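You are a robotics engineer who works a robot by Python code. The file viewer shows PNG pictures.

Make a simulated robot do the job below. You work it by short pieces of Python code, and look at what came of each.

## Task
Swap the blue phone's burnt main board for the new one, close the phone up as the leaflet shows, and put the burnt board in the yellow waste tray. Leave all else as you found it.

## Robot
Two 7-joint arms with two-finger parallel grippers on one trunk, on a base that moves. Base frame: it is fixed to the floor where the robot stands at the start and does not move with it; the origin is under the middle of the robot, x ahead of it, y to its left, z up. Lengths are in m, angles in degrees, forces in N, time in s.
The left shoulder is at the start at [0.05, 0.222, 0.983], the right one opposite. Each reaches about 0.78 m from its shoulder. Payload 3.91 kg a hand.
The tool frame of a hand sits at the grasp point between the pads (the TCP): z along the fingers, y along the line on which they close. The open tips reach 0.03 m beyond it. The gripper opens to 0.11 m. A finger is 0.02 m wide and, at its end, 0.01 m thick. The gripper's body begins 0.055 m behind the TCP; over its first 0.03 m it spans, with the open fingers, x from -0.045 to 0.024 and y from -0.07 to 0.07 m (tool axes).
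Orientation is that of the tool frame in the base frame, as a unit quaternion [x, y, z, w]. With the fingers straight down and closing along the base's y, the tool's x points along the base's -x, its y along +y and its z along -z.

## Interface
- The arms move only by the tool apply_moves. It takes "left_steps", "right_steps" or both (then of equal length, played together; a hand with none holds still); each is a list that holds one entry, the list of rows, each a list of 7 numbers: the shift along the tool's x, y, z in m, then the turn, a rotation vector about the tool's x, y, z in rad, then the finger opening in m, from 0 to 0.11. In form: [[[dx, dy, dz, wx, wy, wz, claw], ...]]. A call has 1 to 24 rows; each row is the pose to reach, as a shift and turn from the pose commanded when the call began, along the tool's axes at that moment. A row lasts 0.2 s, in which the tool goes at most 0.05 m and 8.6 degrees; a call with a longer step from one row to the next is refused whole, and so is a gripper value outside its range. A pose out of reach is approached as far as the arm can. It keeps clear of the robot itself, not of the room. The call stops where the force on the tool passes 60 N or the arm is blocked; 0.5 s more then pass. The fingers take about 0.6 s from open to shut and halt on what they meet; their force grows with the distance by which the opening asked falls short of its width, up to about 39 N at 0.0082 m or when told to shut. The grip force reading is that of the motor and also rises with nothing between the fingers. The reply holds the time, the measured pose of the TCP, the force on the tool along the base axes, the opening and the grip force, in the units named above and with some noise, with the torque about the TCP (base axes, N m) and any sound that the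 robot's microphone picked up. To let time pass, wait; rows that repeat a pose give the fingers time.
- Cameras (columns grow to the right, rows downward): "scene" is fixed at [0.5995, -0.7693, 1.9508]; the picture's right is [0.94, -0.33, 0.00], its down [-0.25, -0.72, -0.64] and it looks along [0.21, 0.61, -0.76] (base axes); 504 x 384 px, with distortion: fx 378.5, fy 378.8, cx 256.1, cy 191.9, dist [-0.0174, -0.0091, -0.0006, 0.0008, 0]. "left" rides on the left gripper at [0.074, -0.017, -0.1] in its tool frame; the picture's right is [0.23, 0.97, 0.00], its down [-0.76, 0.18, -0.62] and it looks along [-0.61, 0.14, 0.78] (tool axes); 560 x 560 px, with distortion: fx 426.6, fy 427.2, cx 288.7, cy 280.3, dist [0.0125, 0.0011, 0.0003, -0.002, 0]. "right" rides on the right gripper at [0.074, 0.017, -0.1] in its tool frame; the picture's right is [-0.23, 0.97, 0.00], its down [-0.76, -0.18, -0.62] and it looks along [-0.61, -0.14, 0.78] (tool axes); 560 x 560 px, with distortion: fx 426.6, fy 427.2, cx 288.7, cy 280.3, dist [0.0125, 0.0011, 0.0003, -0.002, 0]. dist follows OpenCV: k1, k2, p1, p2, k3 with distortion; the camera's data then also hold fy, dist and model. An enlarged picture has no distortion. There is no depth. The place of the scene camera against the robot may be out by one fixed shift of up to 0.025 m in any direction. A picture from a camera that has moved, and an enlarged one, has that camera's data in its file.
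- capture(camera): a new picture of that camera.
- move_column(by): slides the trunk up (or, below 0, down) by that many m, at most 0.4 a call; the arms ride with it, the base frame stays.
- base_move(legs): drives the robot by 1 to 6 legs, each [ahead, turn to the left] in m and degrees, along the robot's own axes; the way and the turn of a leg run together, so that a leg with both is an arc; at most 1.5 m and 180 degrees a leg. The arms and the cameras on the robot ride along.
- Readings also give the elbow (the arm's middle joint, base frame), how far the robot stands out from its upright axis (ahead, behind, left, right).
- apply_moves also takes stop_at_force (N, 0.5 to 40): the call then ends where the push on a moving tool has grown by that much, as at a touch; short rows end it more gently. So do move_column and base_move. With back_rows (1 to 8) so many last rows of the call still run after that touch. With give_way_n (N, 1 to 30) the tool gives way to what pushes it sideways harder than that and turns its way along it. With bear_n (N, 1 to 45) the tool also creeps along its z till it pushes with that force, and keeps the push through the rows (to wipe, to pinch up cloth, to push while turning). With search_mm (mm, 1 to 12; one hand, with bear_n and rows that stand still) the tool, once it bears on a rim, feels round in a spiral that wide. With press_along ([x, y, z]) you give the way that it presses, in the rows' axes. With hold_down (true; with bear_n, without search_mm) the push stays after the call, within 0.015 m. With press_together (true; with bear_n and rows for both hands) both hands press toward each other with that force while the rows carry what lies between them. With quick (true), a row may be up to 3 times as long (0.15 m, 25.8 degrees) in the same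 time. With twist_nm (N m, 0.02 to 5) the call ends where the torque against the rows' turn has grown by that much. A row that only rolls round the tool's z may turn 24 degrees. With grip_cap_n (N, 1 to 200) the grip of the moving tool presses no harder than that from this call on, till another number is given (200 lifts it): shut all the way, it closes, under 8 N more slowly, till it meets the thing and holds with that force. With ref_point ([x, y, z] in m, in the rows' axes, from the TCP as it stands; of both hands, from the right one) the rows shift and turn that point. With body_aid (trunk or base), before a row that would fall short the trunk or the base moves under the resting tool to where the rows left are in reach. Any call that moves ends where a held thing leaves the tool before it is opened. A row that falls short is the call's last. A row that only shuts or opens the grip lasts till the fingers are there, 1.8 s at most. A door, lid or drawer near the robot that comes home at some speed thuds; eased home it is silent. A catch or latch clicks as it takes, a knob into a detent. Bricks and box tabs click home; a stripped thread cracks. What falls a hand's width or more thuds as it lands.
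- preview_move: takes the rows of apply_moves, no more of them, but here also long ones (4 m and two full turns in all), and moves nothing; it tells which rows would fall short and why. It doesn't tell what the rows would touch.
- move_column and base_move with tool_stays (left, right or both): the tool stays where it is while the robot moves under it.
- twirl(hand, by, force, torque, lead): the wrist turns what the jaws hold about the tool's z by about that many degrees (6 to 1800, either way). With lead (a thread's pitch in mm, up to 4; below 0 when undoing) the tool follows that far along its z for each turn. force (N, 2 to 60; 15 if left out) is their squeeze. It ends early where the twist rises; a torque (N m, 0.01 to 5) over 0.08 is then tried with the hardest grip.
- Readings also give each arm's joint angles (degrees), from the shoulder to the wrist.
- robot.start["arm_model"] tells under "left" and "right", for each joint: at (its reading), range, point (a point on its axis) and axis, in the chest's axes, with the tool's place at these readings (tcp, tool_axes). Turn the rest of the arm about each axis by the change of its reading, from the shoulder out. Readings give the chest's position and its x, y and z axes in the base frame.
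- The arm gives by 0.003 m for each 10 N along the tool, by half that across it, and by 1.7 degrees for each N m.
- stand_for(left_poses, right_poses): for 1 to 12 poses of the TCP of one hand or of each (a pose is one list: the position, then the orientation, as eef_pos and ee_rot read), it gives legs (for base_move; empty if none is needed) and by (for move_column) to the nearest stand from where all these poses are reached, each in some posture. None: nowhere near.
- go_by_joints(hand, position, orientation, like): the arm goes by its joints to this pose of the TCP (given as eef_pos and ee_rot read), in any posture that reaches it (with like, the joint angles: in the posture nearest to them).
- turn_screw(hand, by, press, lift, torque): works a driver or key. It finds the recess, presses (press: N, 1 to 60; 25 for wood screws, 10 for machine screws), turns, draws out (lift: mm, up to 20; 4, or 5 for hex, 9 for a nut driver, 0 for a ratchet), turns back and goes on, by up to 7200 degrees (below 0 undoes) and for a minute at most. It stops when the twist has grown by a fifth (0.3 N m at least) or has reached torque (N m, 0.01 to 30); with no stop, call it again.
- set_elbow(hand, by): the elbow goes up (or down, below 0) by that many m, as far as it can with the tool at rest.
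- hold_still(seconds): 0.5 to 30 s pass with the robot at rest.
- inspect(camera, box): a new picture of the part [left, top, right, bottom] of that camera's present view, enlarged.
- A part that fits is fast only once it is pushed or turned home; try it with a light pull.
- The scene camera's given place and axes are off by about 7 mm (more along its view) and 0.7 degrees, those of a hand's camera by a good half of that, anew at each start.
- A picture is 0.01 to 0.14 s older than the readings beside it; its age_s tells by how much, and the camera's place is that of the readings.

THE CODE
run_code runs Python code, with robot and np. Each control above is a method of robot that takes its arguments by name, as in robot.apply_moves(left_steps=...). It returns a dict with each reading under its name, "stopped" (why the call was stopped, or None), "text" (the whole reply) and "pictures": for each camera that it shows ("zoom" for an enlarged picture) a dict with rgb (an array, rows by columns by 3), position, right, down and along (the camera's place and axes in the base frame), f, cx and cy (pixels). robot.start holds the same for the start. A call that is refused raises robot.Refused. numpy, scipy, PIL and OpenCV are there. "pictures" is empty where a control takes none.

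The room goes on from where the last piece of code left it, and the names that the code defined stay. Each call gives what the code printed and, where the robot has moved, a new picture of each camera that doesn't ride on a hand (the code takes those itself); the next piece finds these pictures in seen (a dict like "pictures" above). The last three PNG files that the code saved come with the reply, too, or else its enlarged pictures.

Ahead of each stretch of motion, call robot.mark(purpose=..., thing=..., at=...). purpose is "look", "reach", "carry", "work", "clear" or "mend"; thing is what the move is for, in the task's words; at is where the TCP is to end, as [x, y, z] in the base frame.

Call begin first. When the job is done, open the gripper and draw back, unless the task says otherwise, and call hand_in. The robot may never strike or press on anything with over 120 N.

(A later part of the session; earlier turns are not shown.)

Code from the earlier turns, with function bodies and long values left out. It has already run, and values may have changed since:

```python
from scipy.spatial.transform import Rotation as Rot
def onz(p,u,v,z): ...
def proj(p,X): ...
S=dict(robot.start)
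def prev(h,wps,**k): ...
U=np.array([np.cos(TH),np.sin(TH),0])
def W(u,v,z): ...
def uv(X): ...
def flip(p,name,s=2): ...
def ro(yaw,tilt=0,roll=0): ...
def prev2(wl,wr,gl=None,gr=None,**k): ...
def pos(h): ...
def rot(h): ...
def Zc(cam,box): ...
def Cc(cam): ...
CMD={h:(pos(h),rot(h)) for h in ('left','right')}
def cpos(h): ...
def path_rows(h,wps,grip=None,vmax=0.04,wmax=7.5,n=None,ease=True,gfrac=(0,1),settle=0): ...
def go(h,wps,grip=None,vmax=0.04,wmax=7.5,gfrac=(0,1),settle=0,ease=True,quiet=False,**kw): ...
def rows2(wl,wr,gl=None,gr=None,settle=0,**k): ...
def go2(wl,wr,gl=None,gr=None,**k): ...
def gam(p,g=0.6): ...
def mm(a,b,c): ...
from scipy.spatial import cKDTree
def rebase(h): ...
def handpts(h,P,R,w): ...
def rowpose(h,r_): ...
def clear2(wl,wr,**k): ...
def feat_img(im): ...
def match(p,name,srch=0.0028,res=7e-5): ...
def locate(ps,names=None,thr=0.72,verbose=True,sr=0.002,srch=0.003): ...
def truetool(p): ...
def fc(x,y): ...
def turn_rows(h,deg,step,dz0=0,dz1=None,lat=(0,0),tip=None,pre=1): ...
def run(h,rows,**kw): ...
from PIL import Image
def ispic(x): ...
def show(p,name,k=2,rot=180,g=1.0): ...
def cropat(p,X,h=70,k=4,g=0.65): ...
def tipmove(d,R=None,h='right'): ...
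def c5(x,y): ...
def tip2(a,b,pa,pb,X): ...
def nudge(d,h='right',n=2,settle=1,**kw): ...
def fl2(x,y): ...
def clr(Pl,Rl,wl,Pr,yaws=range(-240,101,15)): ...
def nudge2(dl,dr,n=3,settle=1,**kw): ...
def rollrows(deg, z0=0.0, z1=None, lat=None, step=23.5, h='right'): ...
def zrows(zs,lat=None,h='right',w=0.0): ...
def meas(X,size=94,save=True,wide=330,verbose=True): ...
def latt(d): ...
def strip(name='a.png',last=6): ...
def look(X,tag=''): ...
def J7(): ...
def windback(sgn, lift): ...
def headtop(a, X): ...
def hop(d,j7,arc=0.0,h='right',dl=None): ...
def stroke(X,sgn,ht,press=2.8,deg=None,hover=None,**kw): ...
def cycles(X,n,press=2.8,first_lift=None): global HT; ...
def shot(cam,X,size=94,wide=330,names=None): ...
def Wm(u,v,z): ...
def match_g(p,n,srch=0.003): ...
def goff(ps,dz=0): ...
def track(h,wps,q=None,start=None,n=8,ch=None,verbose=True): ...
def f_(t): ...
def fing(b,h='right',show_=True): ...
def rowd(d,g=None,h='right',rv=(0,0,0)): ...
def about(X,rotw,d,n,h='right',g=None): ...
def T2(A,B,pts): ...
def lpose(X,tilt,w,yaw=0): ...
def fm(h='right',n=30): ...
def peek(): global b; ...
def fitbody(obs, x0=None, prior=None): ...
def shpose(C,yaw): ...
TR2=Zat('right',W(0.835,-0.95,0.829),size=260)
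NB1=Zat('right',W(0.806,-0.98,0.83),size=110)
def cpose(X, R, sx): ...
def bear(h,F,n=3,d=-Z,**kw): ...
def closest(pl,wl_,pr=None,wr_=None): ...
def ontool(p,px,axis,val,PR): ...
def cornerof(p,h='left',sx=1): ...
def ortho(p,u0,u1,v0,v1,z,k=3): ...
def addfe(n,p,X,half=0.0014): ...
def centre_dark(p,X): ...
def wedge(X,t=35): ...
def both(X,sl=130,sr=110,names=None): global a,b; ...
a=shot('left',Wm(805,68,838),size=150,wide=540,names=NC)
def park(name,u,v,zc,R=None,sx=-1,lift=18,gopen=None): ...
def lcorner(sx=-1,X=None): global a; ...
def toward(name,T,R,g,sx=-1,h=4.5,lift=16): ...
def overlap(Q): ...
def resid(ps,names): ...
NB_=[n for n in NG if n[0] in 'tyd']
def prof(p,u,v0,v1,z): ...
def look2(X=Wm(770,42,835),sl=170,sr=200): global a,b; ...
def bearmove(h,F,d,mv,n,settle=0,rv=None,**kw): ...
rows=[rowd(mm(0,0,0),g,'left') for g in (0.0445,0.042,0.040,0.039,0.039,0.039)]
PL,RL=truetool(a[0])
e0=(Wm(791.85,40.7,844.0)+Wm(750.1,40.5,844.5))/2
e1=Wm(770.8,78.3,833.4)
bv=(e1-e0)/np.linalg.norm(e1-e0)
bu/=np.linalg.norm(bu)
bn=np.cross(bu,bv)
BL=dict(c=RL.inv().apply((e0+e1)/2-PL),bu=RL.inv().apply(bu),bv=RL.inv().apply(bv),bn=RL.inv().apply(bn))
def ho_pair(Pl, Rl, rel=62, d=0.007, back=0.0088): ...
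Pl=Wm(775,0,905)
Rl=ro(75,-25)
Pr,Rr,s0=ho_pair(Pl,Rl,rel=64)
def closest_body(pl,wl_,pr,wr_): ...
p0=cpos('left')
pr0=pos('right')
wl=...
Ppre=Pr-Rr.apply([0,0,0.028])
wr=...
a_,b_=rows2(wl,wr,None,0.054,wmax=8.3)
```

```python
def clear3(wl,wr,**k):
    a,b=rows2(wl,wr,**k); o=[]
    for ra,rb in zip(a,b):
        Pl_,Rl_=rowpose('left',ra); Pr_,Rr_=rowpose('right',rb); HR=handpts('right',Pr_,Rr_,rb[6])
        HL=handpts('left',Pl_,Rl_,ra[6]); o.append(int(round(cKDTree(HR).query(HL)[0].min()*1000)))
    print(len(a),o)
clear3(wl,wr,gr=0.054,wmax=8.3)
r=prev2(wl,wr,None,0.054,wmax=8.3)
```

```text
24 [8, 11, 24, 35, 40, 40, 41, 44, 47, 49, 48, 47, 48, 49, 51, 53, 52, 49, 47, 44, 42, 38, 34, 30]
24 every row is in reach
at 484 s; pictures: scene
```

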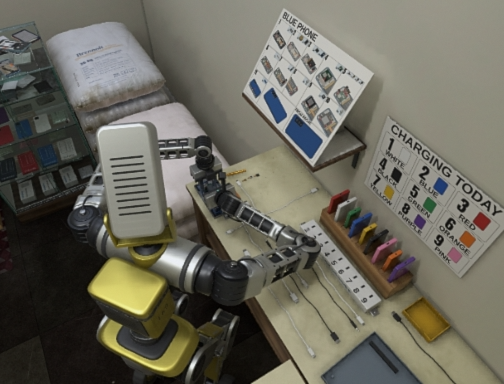

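```python
robot.mark(purpose='carry',thing='burnt main board',at=[float(x) for x in Pl])
r=go2(wl,wr,None,0.054,wmax=8.3)
print(r['text'][-600:])
Xb=pos('left')+rot('left').apply(BL['c'])
a=shot('left',Xb,size=200,wide=540,names=NB_); b=shot('right',Xb,size=220,wide=540,names=NB_)
flip(gam(a[0],0.65),'a.png',2); flip(gam(b[0],0.65),'b.png',2)
```

```text
left t 489.8 uvz [ 0.7764 -0.001   0.9065] err [ 1.4 -1.   1.5] ytr [ 75.04 -24.75  -0.33] F [0.3 0.9 0.4] w 0.0413 ff 9.1 J [ 84  22 -80  78 108 -94  96] stop None
right t 489.8 uvz [ 0.7545 -0.0706  0.9147] err [-0.7  0.9 -1.6] ytr [-105.27  -55.25    0.07] F [-0.7 -0.3 -0.3] w 0.0542 ff 0.1 J [  63   36  -77  136 -155   72   60] stop None
313]
right_force: [-0.6, -0.4, -0.3]
right_moment: [-0.01, -0.03, 0.0]
right_grip_width: 0.0542
right_finger_force: 0.1
right_joint angles: [62.6, 36.3, -76.8, 136.3, -154.7, 72.4, 59.5]
right_elbow: [0.955, -0.2795, 0.9642]
left joints allow a turn about the tool's z of: [270.0, -80.0]
right joints allow a turn about the tool's z of: [150.0, -290.0]
trunk travel left (down, up): [-0.319, 0.164]
robot x, y, heading: [0.4845, -0.217, 46.9]
stands out: [0.569, 0.293, 0.381, 0.446]
chest position: [0.4847, -0.2191, 1.0761]
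chest axes: [[0.681, 0.7323, 0.0], [-0.7323, 0.681, 0.0], [0.0, 0.0, 1.0]]
loc 12 d [-0.59 -0.09 -0.8 ] [-0.   -0.06  0.14] rms 0.065 []
loc 10 d [ 0.02 -1.33  0.43] [-0.01 -0.05  0.06] rms 0.058 []
at 490 s; pictures: scene, a.png, b.png
```

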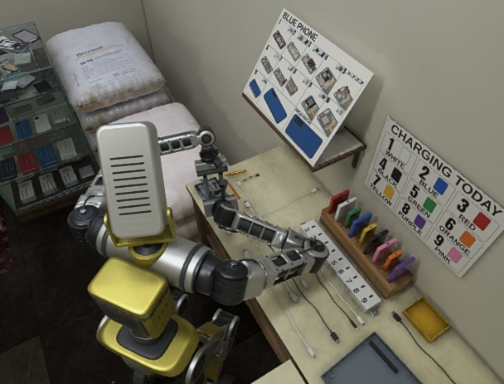

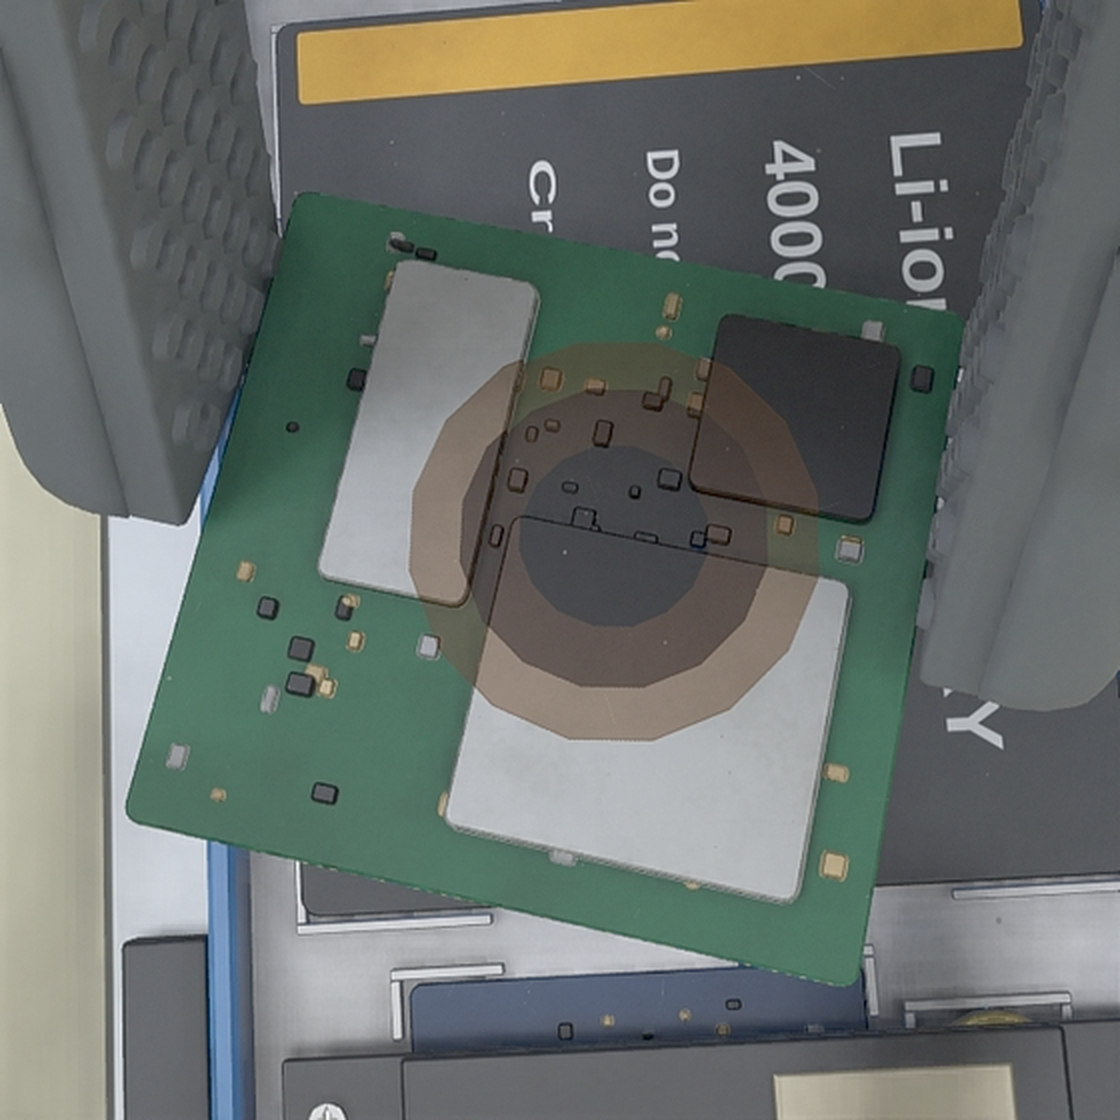

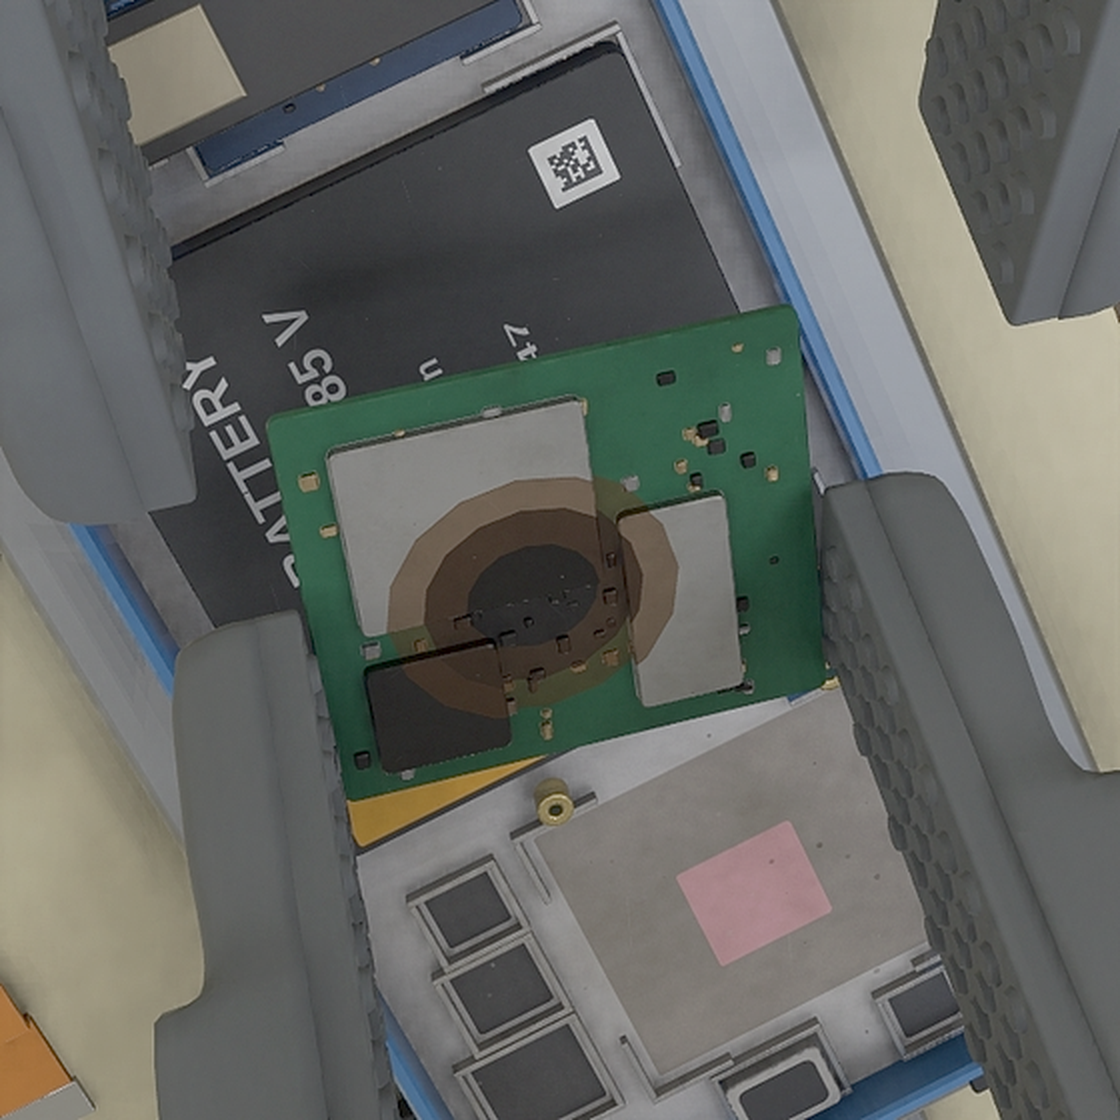

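```python
PLt,RLt=truetool(a[0]); PRt,RRt=truetool(b[0])
Pr,Rr,_=ho_pair(PLt,RLt,rel=64,back=0.0095)
d=Pr-PRt; print('d tool',(RRt.inv().apply(d)*1000).round(1),'rot',np.degrees((RRt.inv()*Rr).as_rotvec()).round(1))
robot.mark(purpose='reach',thing='burnt main board',at=[float(x) for x in Pr])
rebase('right')
go('right',[(pos('right')+d,Rr*RRt.inv()*rot('right'),0.008)],settle=1,stop_at_force=5)
a=shot('left',Xb,size=220,wide=540,names=NB_); b=shot('right',Xb,size=240,wide=540,names=NB_)
flip(gam(a[0],0.65),'a.png',2); flip(gam(b[0],0.65),'b.png',2)
PLt,RLt=truetool(a[0]); PRt,RRt=truetool(b[0]); Pr,Rr,_=ho_pair(PLt,RLt,rel=64,back=0.0095)
print('left d tool',(RRt.inv().apply(Pr-PRt)*1000).round(1))
```

```text
d tool [ 0.8  2.  26.3] rot [-0.2  0.1 -0.6]
right t 491.3 uvz [ 0.7629 -0.0491  0.9024] err [0.7 0.7 2. ] ytr [-105.19  -55.21    0.44] F [-0.1  0.  -0.7] w 0.0542 ff 0.1 J [  63   34  -79  131 -156   70   59] stop None
loc 13 d [-0.49 -0.1  -1.08] [ 0.01 -0.05  0.1 ] rms 0.063 []
loc 10 d [ 0.47 -1.52 -0.36] [-0.03 -0.04  0.03] rms 0.055 []
left d tool [-1.8 -1.   0.3]
at 491 s; pictures: scene, a.png, b.png
```

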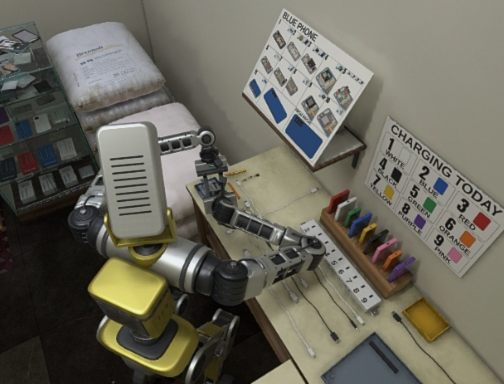

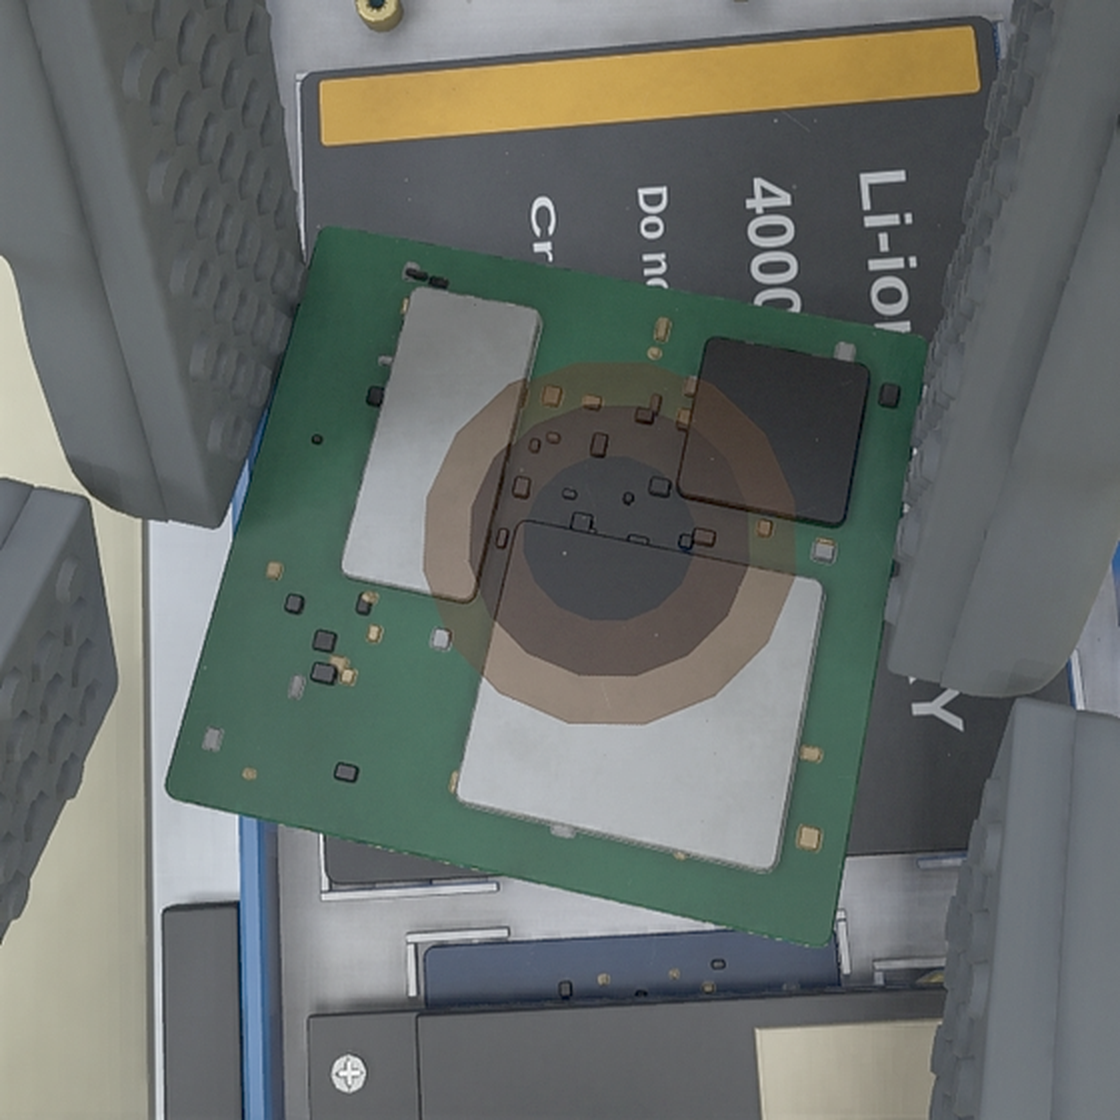

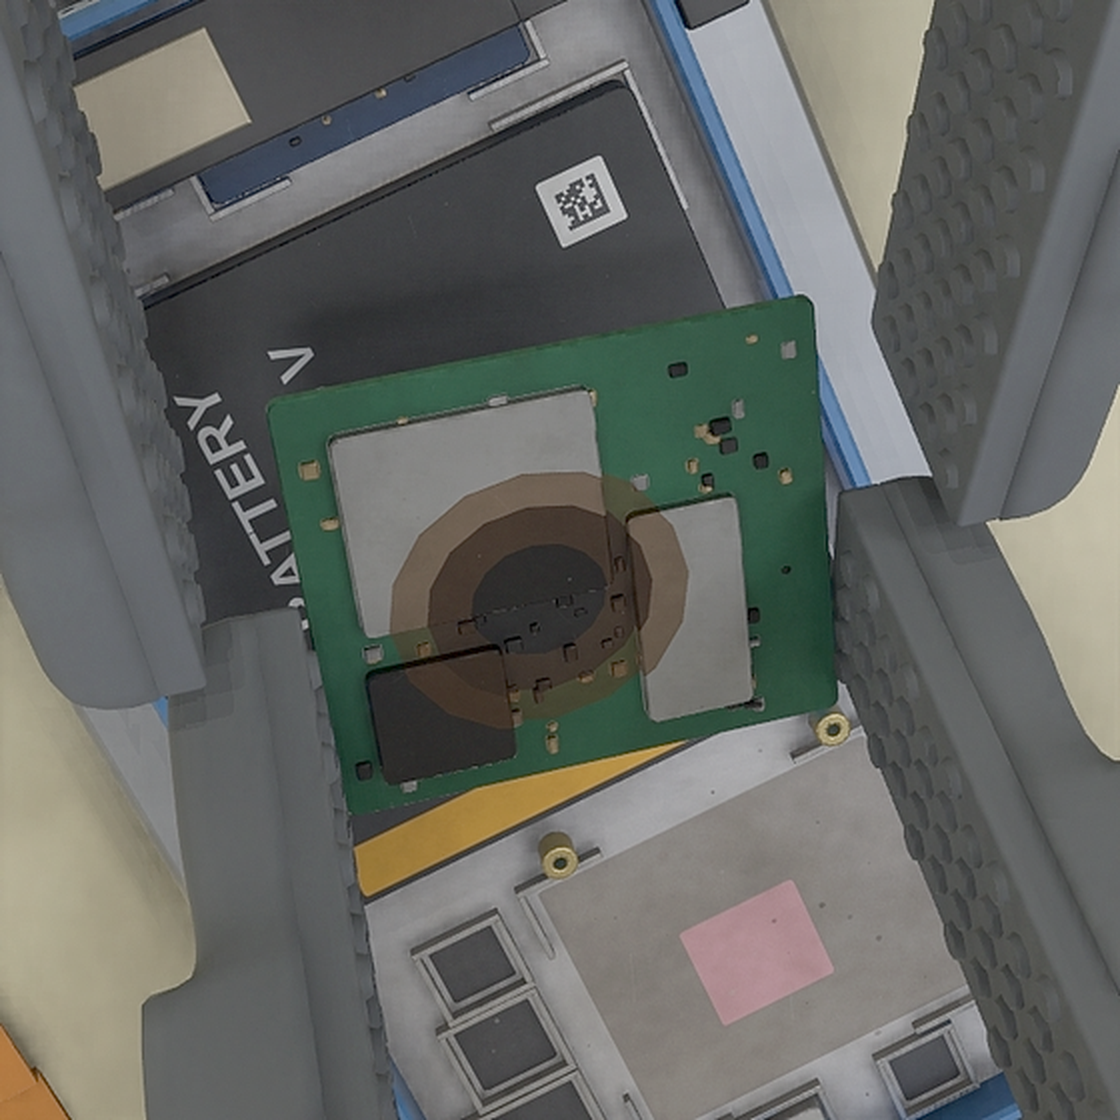

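```python
rows=[rowd(mm(0,0,0),g,'right') for g in (0.049,0.045,0.042,0.040,0.0385,0.0385,0.0385)]
run('right',rows)
assert 0.0395<S['right_grip_width']<0.0425 and S['right_finger_force']>7
robot.mark(purpose='clear',thing='burnt main board',at=[float(x) for x in pos('left')])
run('left',[rowd(mm(0,0,0),g,'left') for g in (0.044,0.050,0.050)])
a=shot('left',Xb,size=220,wide=540,names=NB_); b=shot('right',Xb,size=240,wide=540,names=NB_)
flip(gam(a[0],0.65),'a.png',2); flip(gam(b[0],0.65),'b.png',2)
print(S['right_grip_width'],S['right_finger_force'])
```

```text
right t 493.1 uvz [ 0.7626 -0.0501  0.9025] err [ 0.4 -0.2  2.1] ytr [-105.19  -55.05    1.02] F [-0.   0.5 -0.2] w 0.041 ff 12.2 J [  63   34  -79  131 -156   70   58] stop None
  > left_mean force: [0.16, 0.0, -0.12]
  > right_mean force: [-0.3, 0.12, 0.1]
  M [0.02, 0.0, -0.01]
left t 494.1 uvz [ 0.7764 -0.001   0.9064] err [ 1.4 -1.   1.4] ytr [ 75.   -24.74  -0.35] F [ 0.7 -0.7  0.3] w 0.0497 ff 0.1 J [ 84  22 -80  78 108 -94  96] stop None
  > left_mean force: [-0.06, -0.18, 0.06]
  > right_mean force: [0.01, -0.12, 0.0]
  M [0.02, 0.02, 0.03]
loc 15 d [-0.52 -0.13 -0.98] [ 0.02 -0.05  0.09] rms 0.064 []
loc 12 d [-0.56 -0.05 -0.14] [-0.03 -0.26  0.06] rms 0.058 []
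0.041 12.8
at 494 s; pictures: scene, a.png, b.png
```

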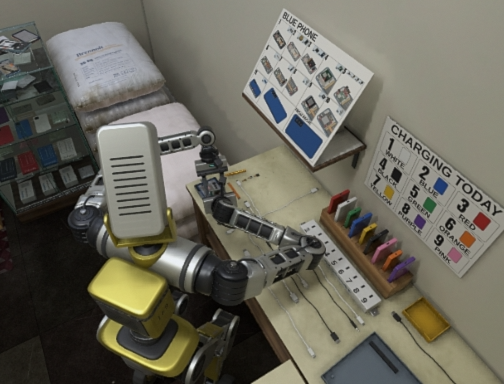

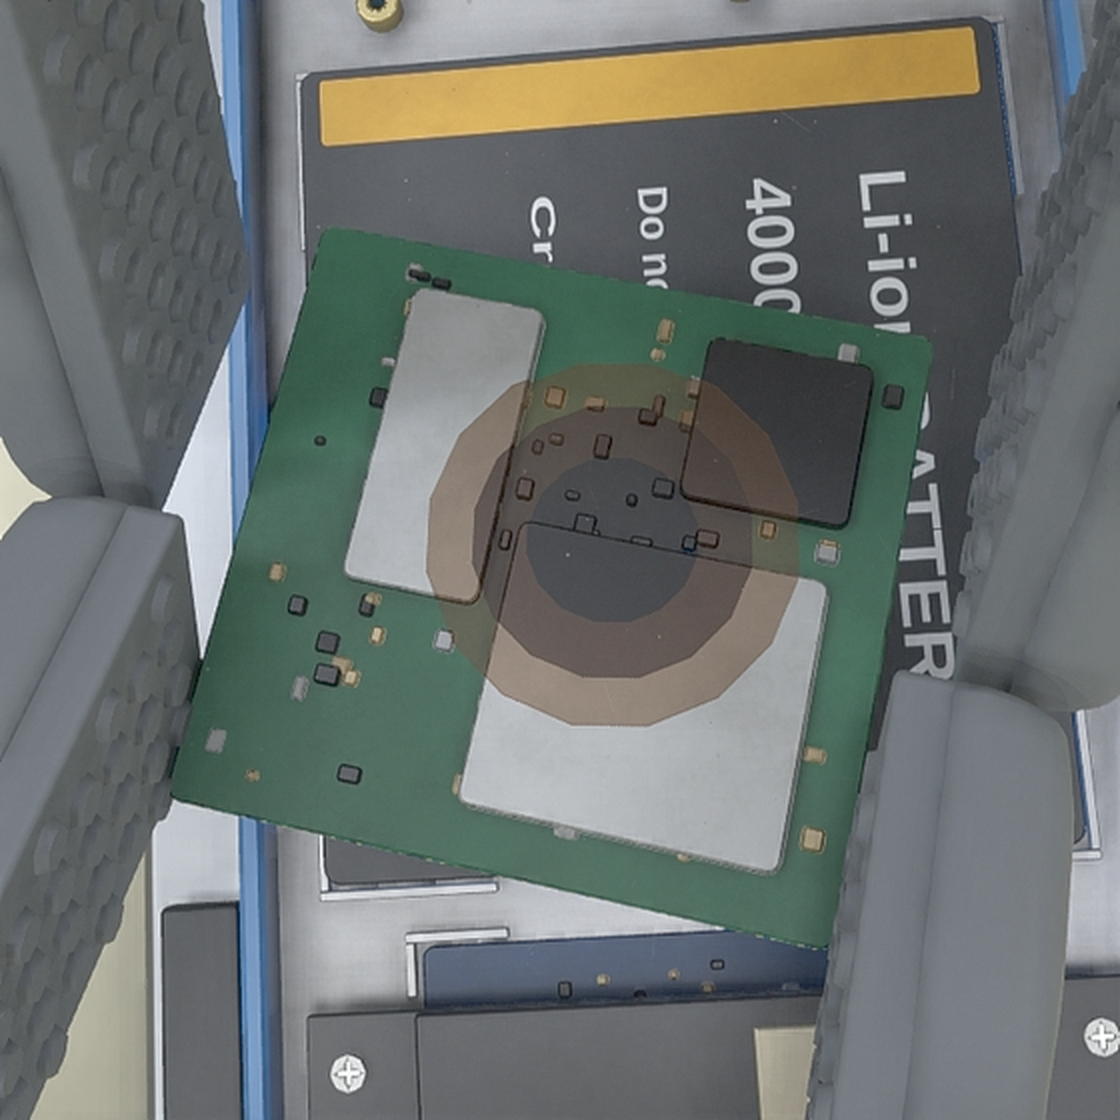

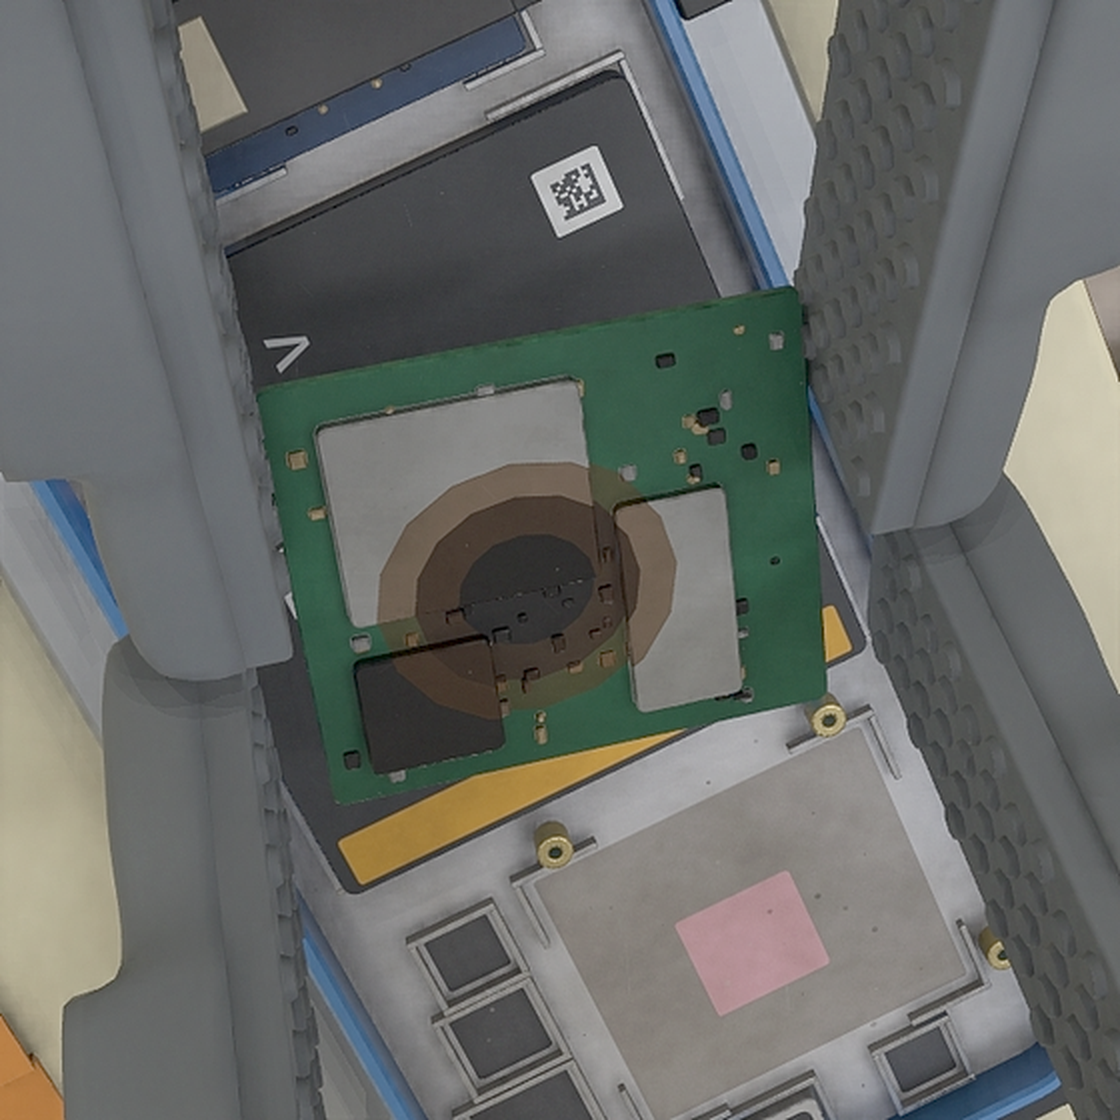

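```python
PRt,RRt=truetool(b[0]); PLt,RLt=truetool(a[0])
BR=dict(c=RRt.inv().apply(PLt+RLt.apply(BL['c'])-PRt),bv=RRt.inv().apply(RLt.apply(BL['bv'])),bn=RRt.inv().apply(RLt.apply(BL['bn'])),bu=RRt.inv().apply(RLt.apply(BL['bu'])))
print({k:np.round(v,4) for k,v in BR.items()})
print(type(NB1),type(TR2))
for nme,p in (('n1',NB1),('n2',TR2)):
    p=p[0] if isinstance(p,(list,tuple)) else p
    Image.fromarray(gam(p,0.8)['rgb']).resize((1120,1120),Image.BICUBIC).save(nme+'.png'); print(uv(p['position']).round(3),uv(p['along']).round(2),uv(p['right']).round(2))
sc=Cc('scene'); c=proj(sc,W(1.12,-0.745,0.83)); print(c)
z=robot.inspect(camera='scene',box=[int(c[0]-70),int(c[1]-55),int(min(504,c[0]+70)),int(min(384,c[1]+65))])['pictures']['zoom']; Image.fromarray(z['rgb']).resize((z['rgb'].shape[1]*2,z['rgb'].shape[0]*2)).save('n3.png')
```

```text
{'c': array([ 0.0004, -0.0003,  0.0392]), 'bv': array([-0.4433,  0.0011, -0.8964]), 'bn': array([ 0.8963,  0.0092, -0.4433]), 'bu': array([ 0.0078, -1.    , -0.0051])}
<class 'dict'> <class 'dict'>
[ 0.85  -0.78   1.018] [-0.1  -0.67 -0.73] [ 0.99 -0.16  0.02]
[ 0.85  -0.78   1.018] [-0.1  -0.67 -0.73] [ 0.99 -0.16  0.02]
[425.2674 319.3123]
at 494 s; pictures: n1.png, n2.png, n3.png
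```

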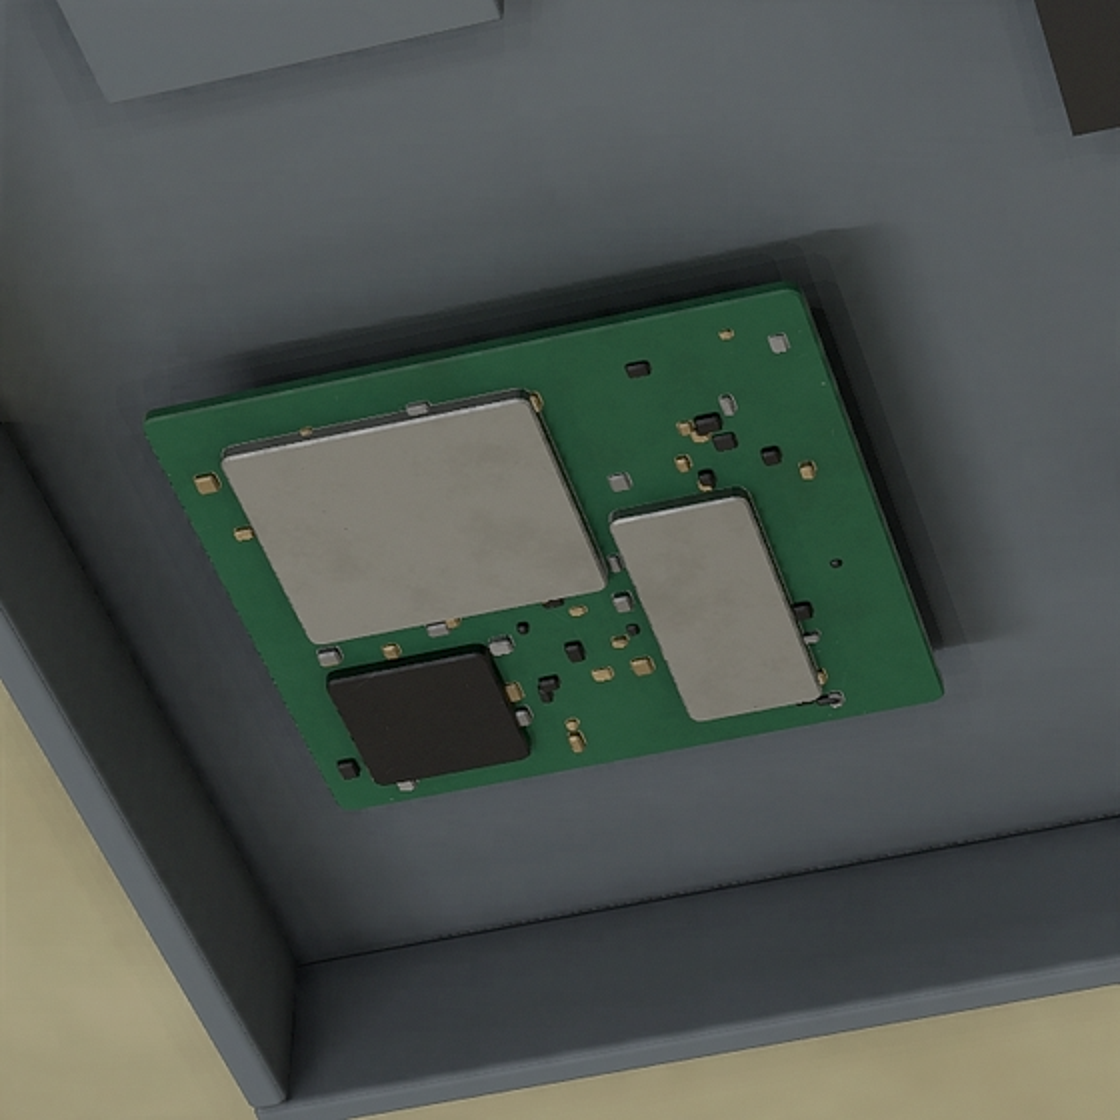

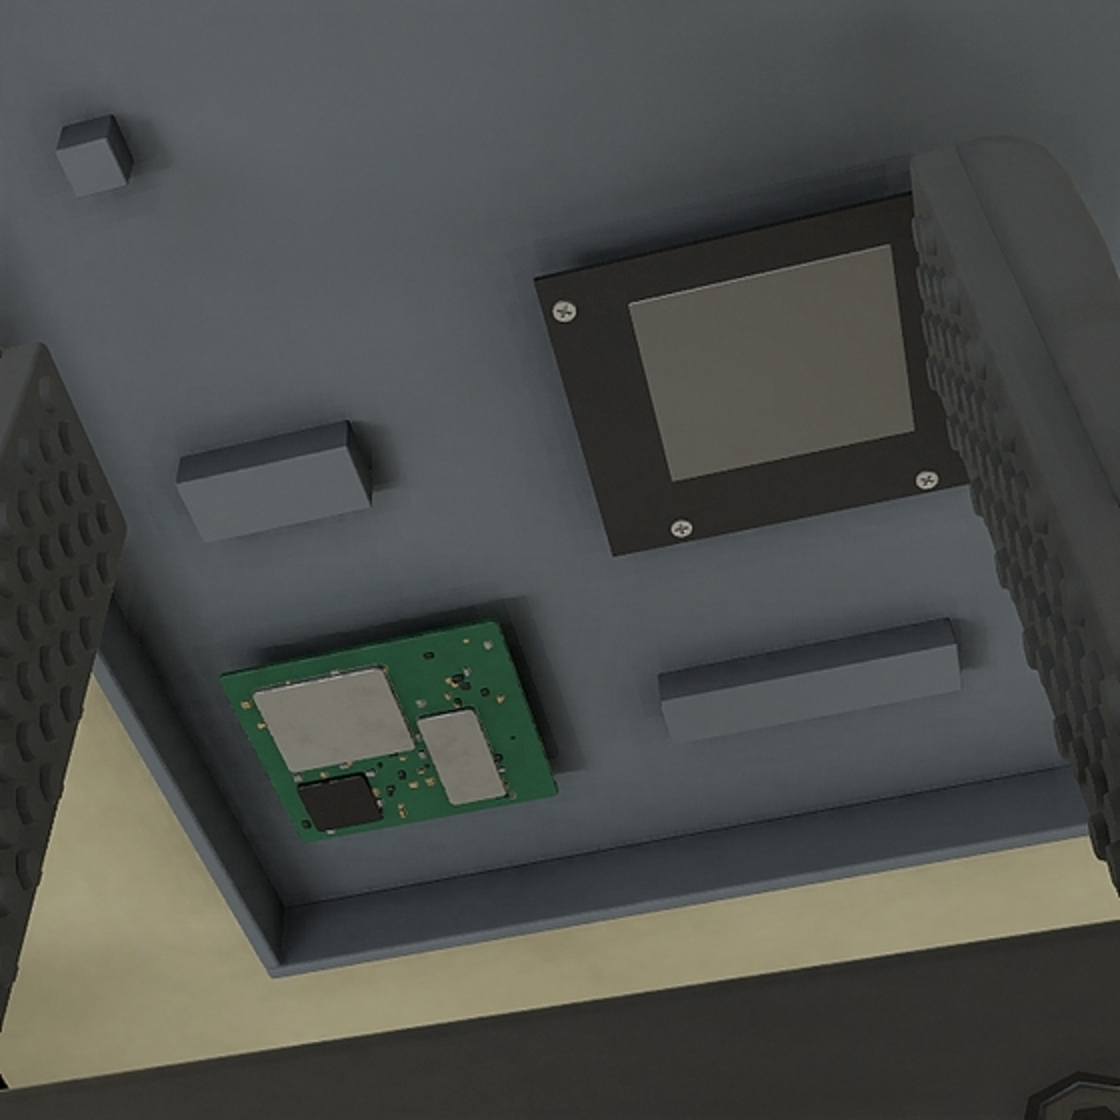

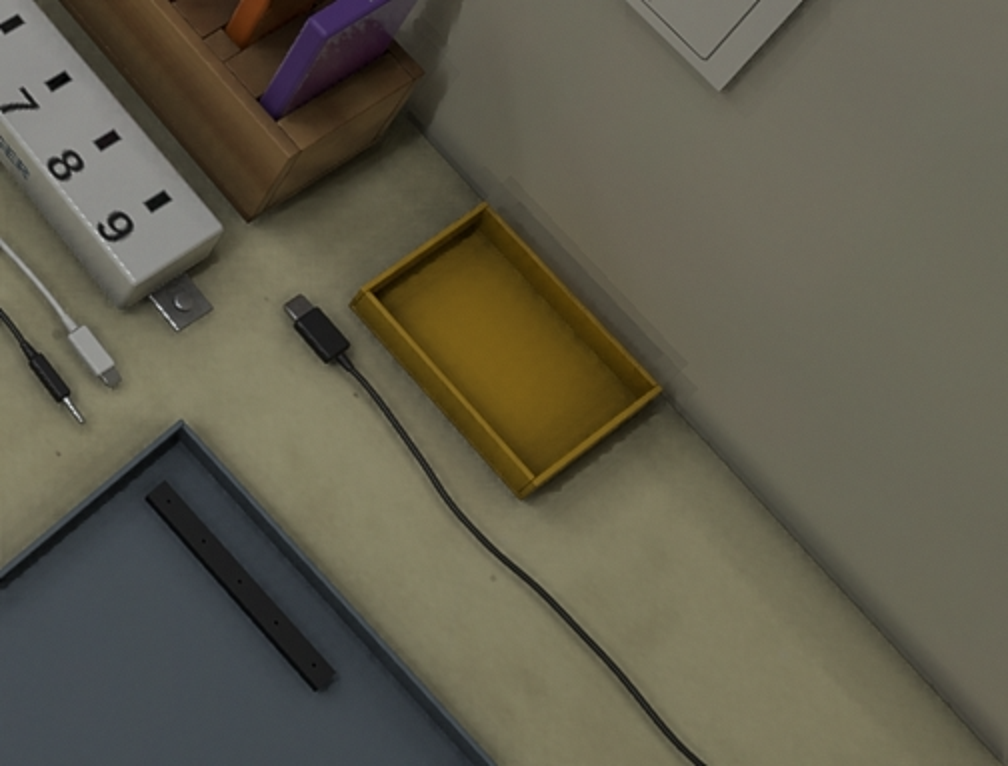

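```python
box=[int(c[0]-70),int(c[1]-55),int(min(504,c[0]+70)),int(min(384,c[1]+65))]
zz=Zc('scene',box); print(zz['rgb'].shape)
for px in [(487,205),(660,390),(531,486),(364,289)]:
    print(uv(onz(zz,px[0]/2,px[1]/2,0.845)).round(4))
for px in [(480,228),(525,499),(350,304)]:
    print('floor',uv(onz(zz,px[0]/2,px[1]/2,0.8195)).round(4))
```

```text
(383, 504, 3)
[ 1.1606 -0.6907  0.845 ]
[ 1.1622 -0.7995  0.845 ]
[ 1.0746 -0.8006  0.845 ]
[ 1.0754 -0.6919  0.845 ]
floor [ 1.1646 -0.694   0.8195]
floor [ 1.082  -0.8021  0.8195]
floor [ 1.0783 -0.6903  0.8195]
at 494 s; pictures: 1953_zoom.png
```

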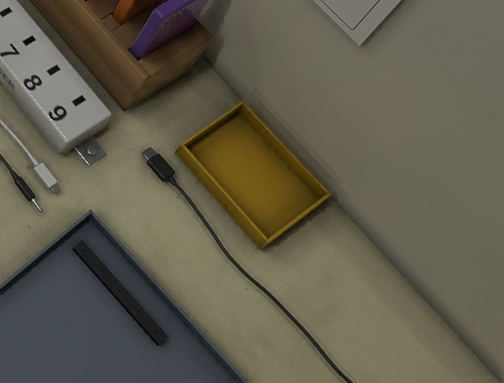

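```python
rebase('right'); rebase('left')
RT=ro(-195,-45); PT=Wm(1127,-745,831)-RT.apply(BR['c'])
def bcorners(P,R,B=None):
    B=B or BR
    return np.array([uv(P+R.apply(B['c']+su*0.0209*B['bu']+sv*0.0196*B['bv']-0.0009*B['bn']))*1000 for su in(1,-1) for sv in (1,-1)])
print(bcorners(PT,RT).round(1), uv(PT+RT.apply([-0.01,0,0.03]))*1000)
p0=pos('right')
wr=[(p0-rot('right').apply([0,0,0.03])+mm(0,-12,-12),None,0.018),(Wm(850,-230,935),ro(-125,-48),0.045),(Wm(950,-500,950),ro(-160,-42),0.047),(Wm(1030,-700,925),ro(-188,-44),0.045),(PT+mm(-12,0,32),RT,0.03)]
qs=track('right',wr+[(PT,RT),(PT+mm(-30,0,60),RT),(Wm(920,-900,930),ro(-185,-15)),(Wm(815,-980,880),ro(-175,0))])
print(len(path_rows('right',wr)))
print('--- at phone')
for R_ in [ro(-180,12),ro(-180,-12),ro(-90,-15),ro(-90,15)]:
    track('right',[(Wm(900,-600,940),ro(-170,0)),(Wm(771,58,838)-R_.apply([0,0,0.03]),R_)],q=qs[-1],start=(Wm(815,-980,880),ro(-175,0)))
```

```text
[[1114.2 -720.   836.6]
 [1150.1 -729.5  824.1]
 [1103.3 -760.3  836.2]
 [1139.2 -769.9  823.7]] [1113.5027 -741.7156  830.1766]
Traceback (most recent call last):
  File "code267", line 9, in <module>
    qs=track('right',wr+[(PT,RT),(PT+mm(-30,0,60),RT),(Wm(920,-900,930),ro(-185,-15)),(Wm(815,-980,880),ro(-175,0))])
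  File "code154", line 3, in track
    for P,R in wps:
        ^^^
ValueError: too many values to unpack (expected 2)
at 494 s; pictures: none, as the robot has not moved
```

```python
def trk(h,wps,**k):
    R=(k.get('start') or CMD[h])[1]; o=[]
    for w in wps:
        R=w[1] if len(w)>1 and w[1] is not None else R; o.append((w[0],R))
    return track(h,o,**k)
qs=trk('right',wr+[(PT,RT),(PT+mm(-30,0,60),RT),(Wm(920,-900,930),ro(-185,-15)),(Wm(815,-980,880),ro(-175,0))])
print(len(path_rows('right',wr)))
print('--- at phone')
for R_ in [ro(-180,12),ro(-180,-12),ro(-90,-15),ro(-90,15)]:
    trk('right',[(Wm(900,-600,940),ro(-170,0)),(Wm(860,-250,930),ro(-150,0)),(Wm(771,58,838)-R_.apply([0,0,0.03]),R_)],q=qs[-1],start=(Wm(815,-980,880),ro(-175,0))); print()
```

```text
right [ 0.756 -0.086  0.908] J [  62   39  -78  139 -156   72   60] err 0.0 elb [ 0.89 -0.46  0.97] wr [ 0.71 -0.24  1.02]
right [ 0.85  -0.23   0.935] J [  33   56  -22  141 -119   89   38] err 0.25 elb [ 0.84 -0.58  0.94] wr [ 0.81 -0.33  1.09]
right [ 0.95 -0.5   0.95] J [ -50   49   73  140 -114   81   25] err 0.299 elb [ 0.65 -0.72  0.95] wr [ 0.83 -0.54  1.09]
right [ 1.03  -0.7    0.925] J [ -49   47   77  110 -125   73   19] err 0.0 elb [ 0.64 -0.72  0.95] wr [ 0.9  -0.68  1.06]
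right [ 1.088 -0.738  0.89 ] J [ -45   54   66   93 -131   64   23] err 0.0 elb [ 0.68 -0.71  0.96] wr [ 0.96 -0.7   1.02]
right [ 1.1   -0.738  0.858] J [ -43   55   60   89 -133   58   24] err 0.0 elb [ 0.68 -0.71  0.95] wr [ 0.97 -0.7   0.99]
right [ 1.07  -0.738  0.918] J [ -46   53   73   98 -130   69   22] err 0.0 elb [ 0.67 -0.72  0.96] wr [ 0.94 -0.7   1.05]
right [ 0.92 -0.9   0.93] J [ -63   55  103   64 -115  100  -26] err 0.0 elb [ 0.65 -0.74  1.01] wr [ 0.87 -0.9   1.11]
right [ 0.815 -0.98   0.88 ] J [ -63   59  112   37 -136  103  -61] err 0.0 elb [ 0.67 -0.74  1.02] wr [ 0.82 -0.98  1.07]
23
--- at phone
right [ 0.9  -0.6   0.94] J [-63  57  88 120 -92 112  24] err 0.085 elb [ 0.67 -0.73  1.01] wr [ 0.89 -0.6   1.13]
right [ 0.86 -0.25  0.93] J [-63 125  68 122 -77  83  69] err 0.008 elb [ 0.89 -0.54  1.15] wr [ 0.86 -0.25  1.12]
right [0.777 0.058 0.867] J [-63 144  53 115 -74  17 108] err 1.49 elb [ 0.89 -0.44  1.18] wr [ 0.84 -0.19  1.05]

right [ 0.9  -0.6   0.94] J [-63  57  88 120 -92 112  24] err 0.085 elb [ 0.67 -0.73  1.01] wr [ 0.89 -0.6   1.13]
right [ 0.86 -0.25  0.93] J [-63 125  68 122 -77  83  69] err 0.008 elb [ 0.89 -0.54  1.15] wr [ 0.86 -0.25  1.12]
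right [0.765 0.058 0.867] J [ -63  144   55  119 -100   20  122] err 1.564 elb [ 0.89 -0.44  1.18] wr [ 0.82 -0.19  1.06]

right [ 0.9  -0.6   0.94] J [-63  57  88 120 -92 112  24] err 0.085 elb [ 0.67 -0.73  1.01] wr [ 0.89 -0.6   1.13]
right [ 0.86 -0.25  0.93] J [-63 125  68 122 -77  83  69] err 0.008 elb [ 0.89 -0.54  1.15] wr [ 0.86 -0.25  1.12]
right [0.771 0.05  0.867] J [-63 144  53 118 -97  15  33] err 1.338 elb [ 0.89 -0.44  1.18] wr [ 0.83 -0.19  1.05]

right [ 0.9  -0.6   0.94] J [-63  57  88 120 -92 112  24] err 0.085 elb [ 0.67 -0.73  1.01] wr [ 0.89 -0.6   1.13]
right [ 0.86 -0.25  0.93] J [-63 125  68 122 -77  83  69] err 0.008 elb [ 0.89 -0.54  1.15] wr [ 0.86 -0.25  1.12]
right [0.771 0.066 0.867] J [-63 144  55 116 -81  22  22] err 1.72 elb [ 0.89 -0.44  1.18] wr [ 0.83 -0.18  1.06]
at 494 s; pictures: none, as the robot has not moved
```

```python
wr=[(p0-rot('right').apply([0,0,0.03])+mm(0,-12,-12),None,0.02),(Wm(860,-190,925),ro(-115,-32),0.049),(Wm(935,-360,935),ro(-135,-18),0.049),(Wm(975,-560,935),ro(-165,-22),0.049),(Wm(1030,-705,920),ro(-188,-38),0.049),(PT+mm(-12,0,32),RT,0.04)]
qs=trk('right',wr)
rows=path_rows('right',wr); print(len(rows))
r=prev('right',wr)
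```

```text
right [ 0.756 -0.086  0.908] J [  62   39  -78  139 -156   72   60] err 0.0 elb [ 0.89 -0.46  0.97] wr [ 0.71 -0.24  1.02]
right [ 0.86  -0.19   0.925] J [  73   61  -69  134 -113   77   44] err 0.0 elb [ 0.89 -0.56  1.03] wr [ 0.82 -0.28  1.09]
right [ 0.935 -0.36   0.935] J [ 74  90 -65 129 -94  82  32] err 0.0 elb [ 0.81 -0.67  1.08] wr [ 0.89 -0.4   1.12]
right [ 0.975 -0.56   0.935] J [ 76 121 -74 121 -91  69  25] err 0.0 elb [ 0.67 -0.74  1.11] wr [ 0.91 -0.58  1.11]
right [ 1.03  -0.705  0.92 ] J [  80  127  -87  106 -104   49   32] err 0.0 elb [ 0.63 -0.74  1.1 ] wr [ 0.91 -0.69  1.07]
right [ 1.088 -0.738  0.89 ] J [  82  118  -96   93 -117   39   44] err 0.0 elb [ 0.68 -0.74  1.09] wr [ 0.96 -0.7   1.02]
22
22 every row is in reach
at 494 s; pictures: scene
```

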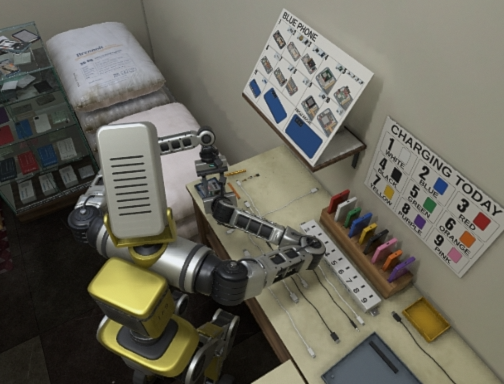

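```python
pl0=pos('left')
wl=[(pl0-rot('left').apply([0,0,0.015]),None,0.012),(Wm(778,60,930),ro(30,-12)),(Wm(778,140,920),ro(-40,5)),(Wm(775,185,888),ro(-89.7,20))]
clear3(wl,wr,wmax=8.3); r=prev2(wl,wr,wmax=8.3); assert 'every row is in reach' in r['text']
robot.mark(purpose='carry',thing='burnt main board',at=[float(x) for x in PT])
r=go2(wl,wr,wmax=8.3)
p=Cc('right'); Image.fromarray(gam(p,0.8)['rgb']).resize((1120,1120),Image.BICUBIC).save('a.png')
```

```text
23 [11, 31, 54, 72, 111, 152, 178, 215, 261, 305, 347, 394, 444, 496, 550, 602, 653, 706, 748, 782, 810, 823, 827]
23 every row is in reach
left t 499.2 uvz [0.7739 0.1846 0.8845] err [-1.1 -0.4 -3.5] ytr [-89.82  20.19   0.08] F [-0.2  0.2  0.1] w 0.0497 ff 0.1 J [  83   25  -76   49   98  -98 -102] stop None
right t 499.2 uvz [ 1.0854 -0.7393  0.8836] err [-2.4 -1.2 -6.9] ytr [164.84 -44.88  -0.24] F [ 1.  -0.1  0.3] w 0.041 ff 12.0 J [  79  118  -97   93 -118   36   46] stop None
at 499 s; pictures: scene, a.png
```

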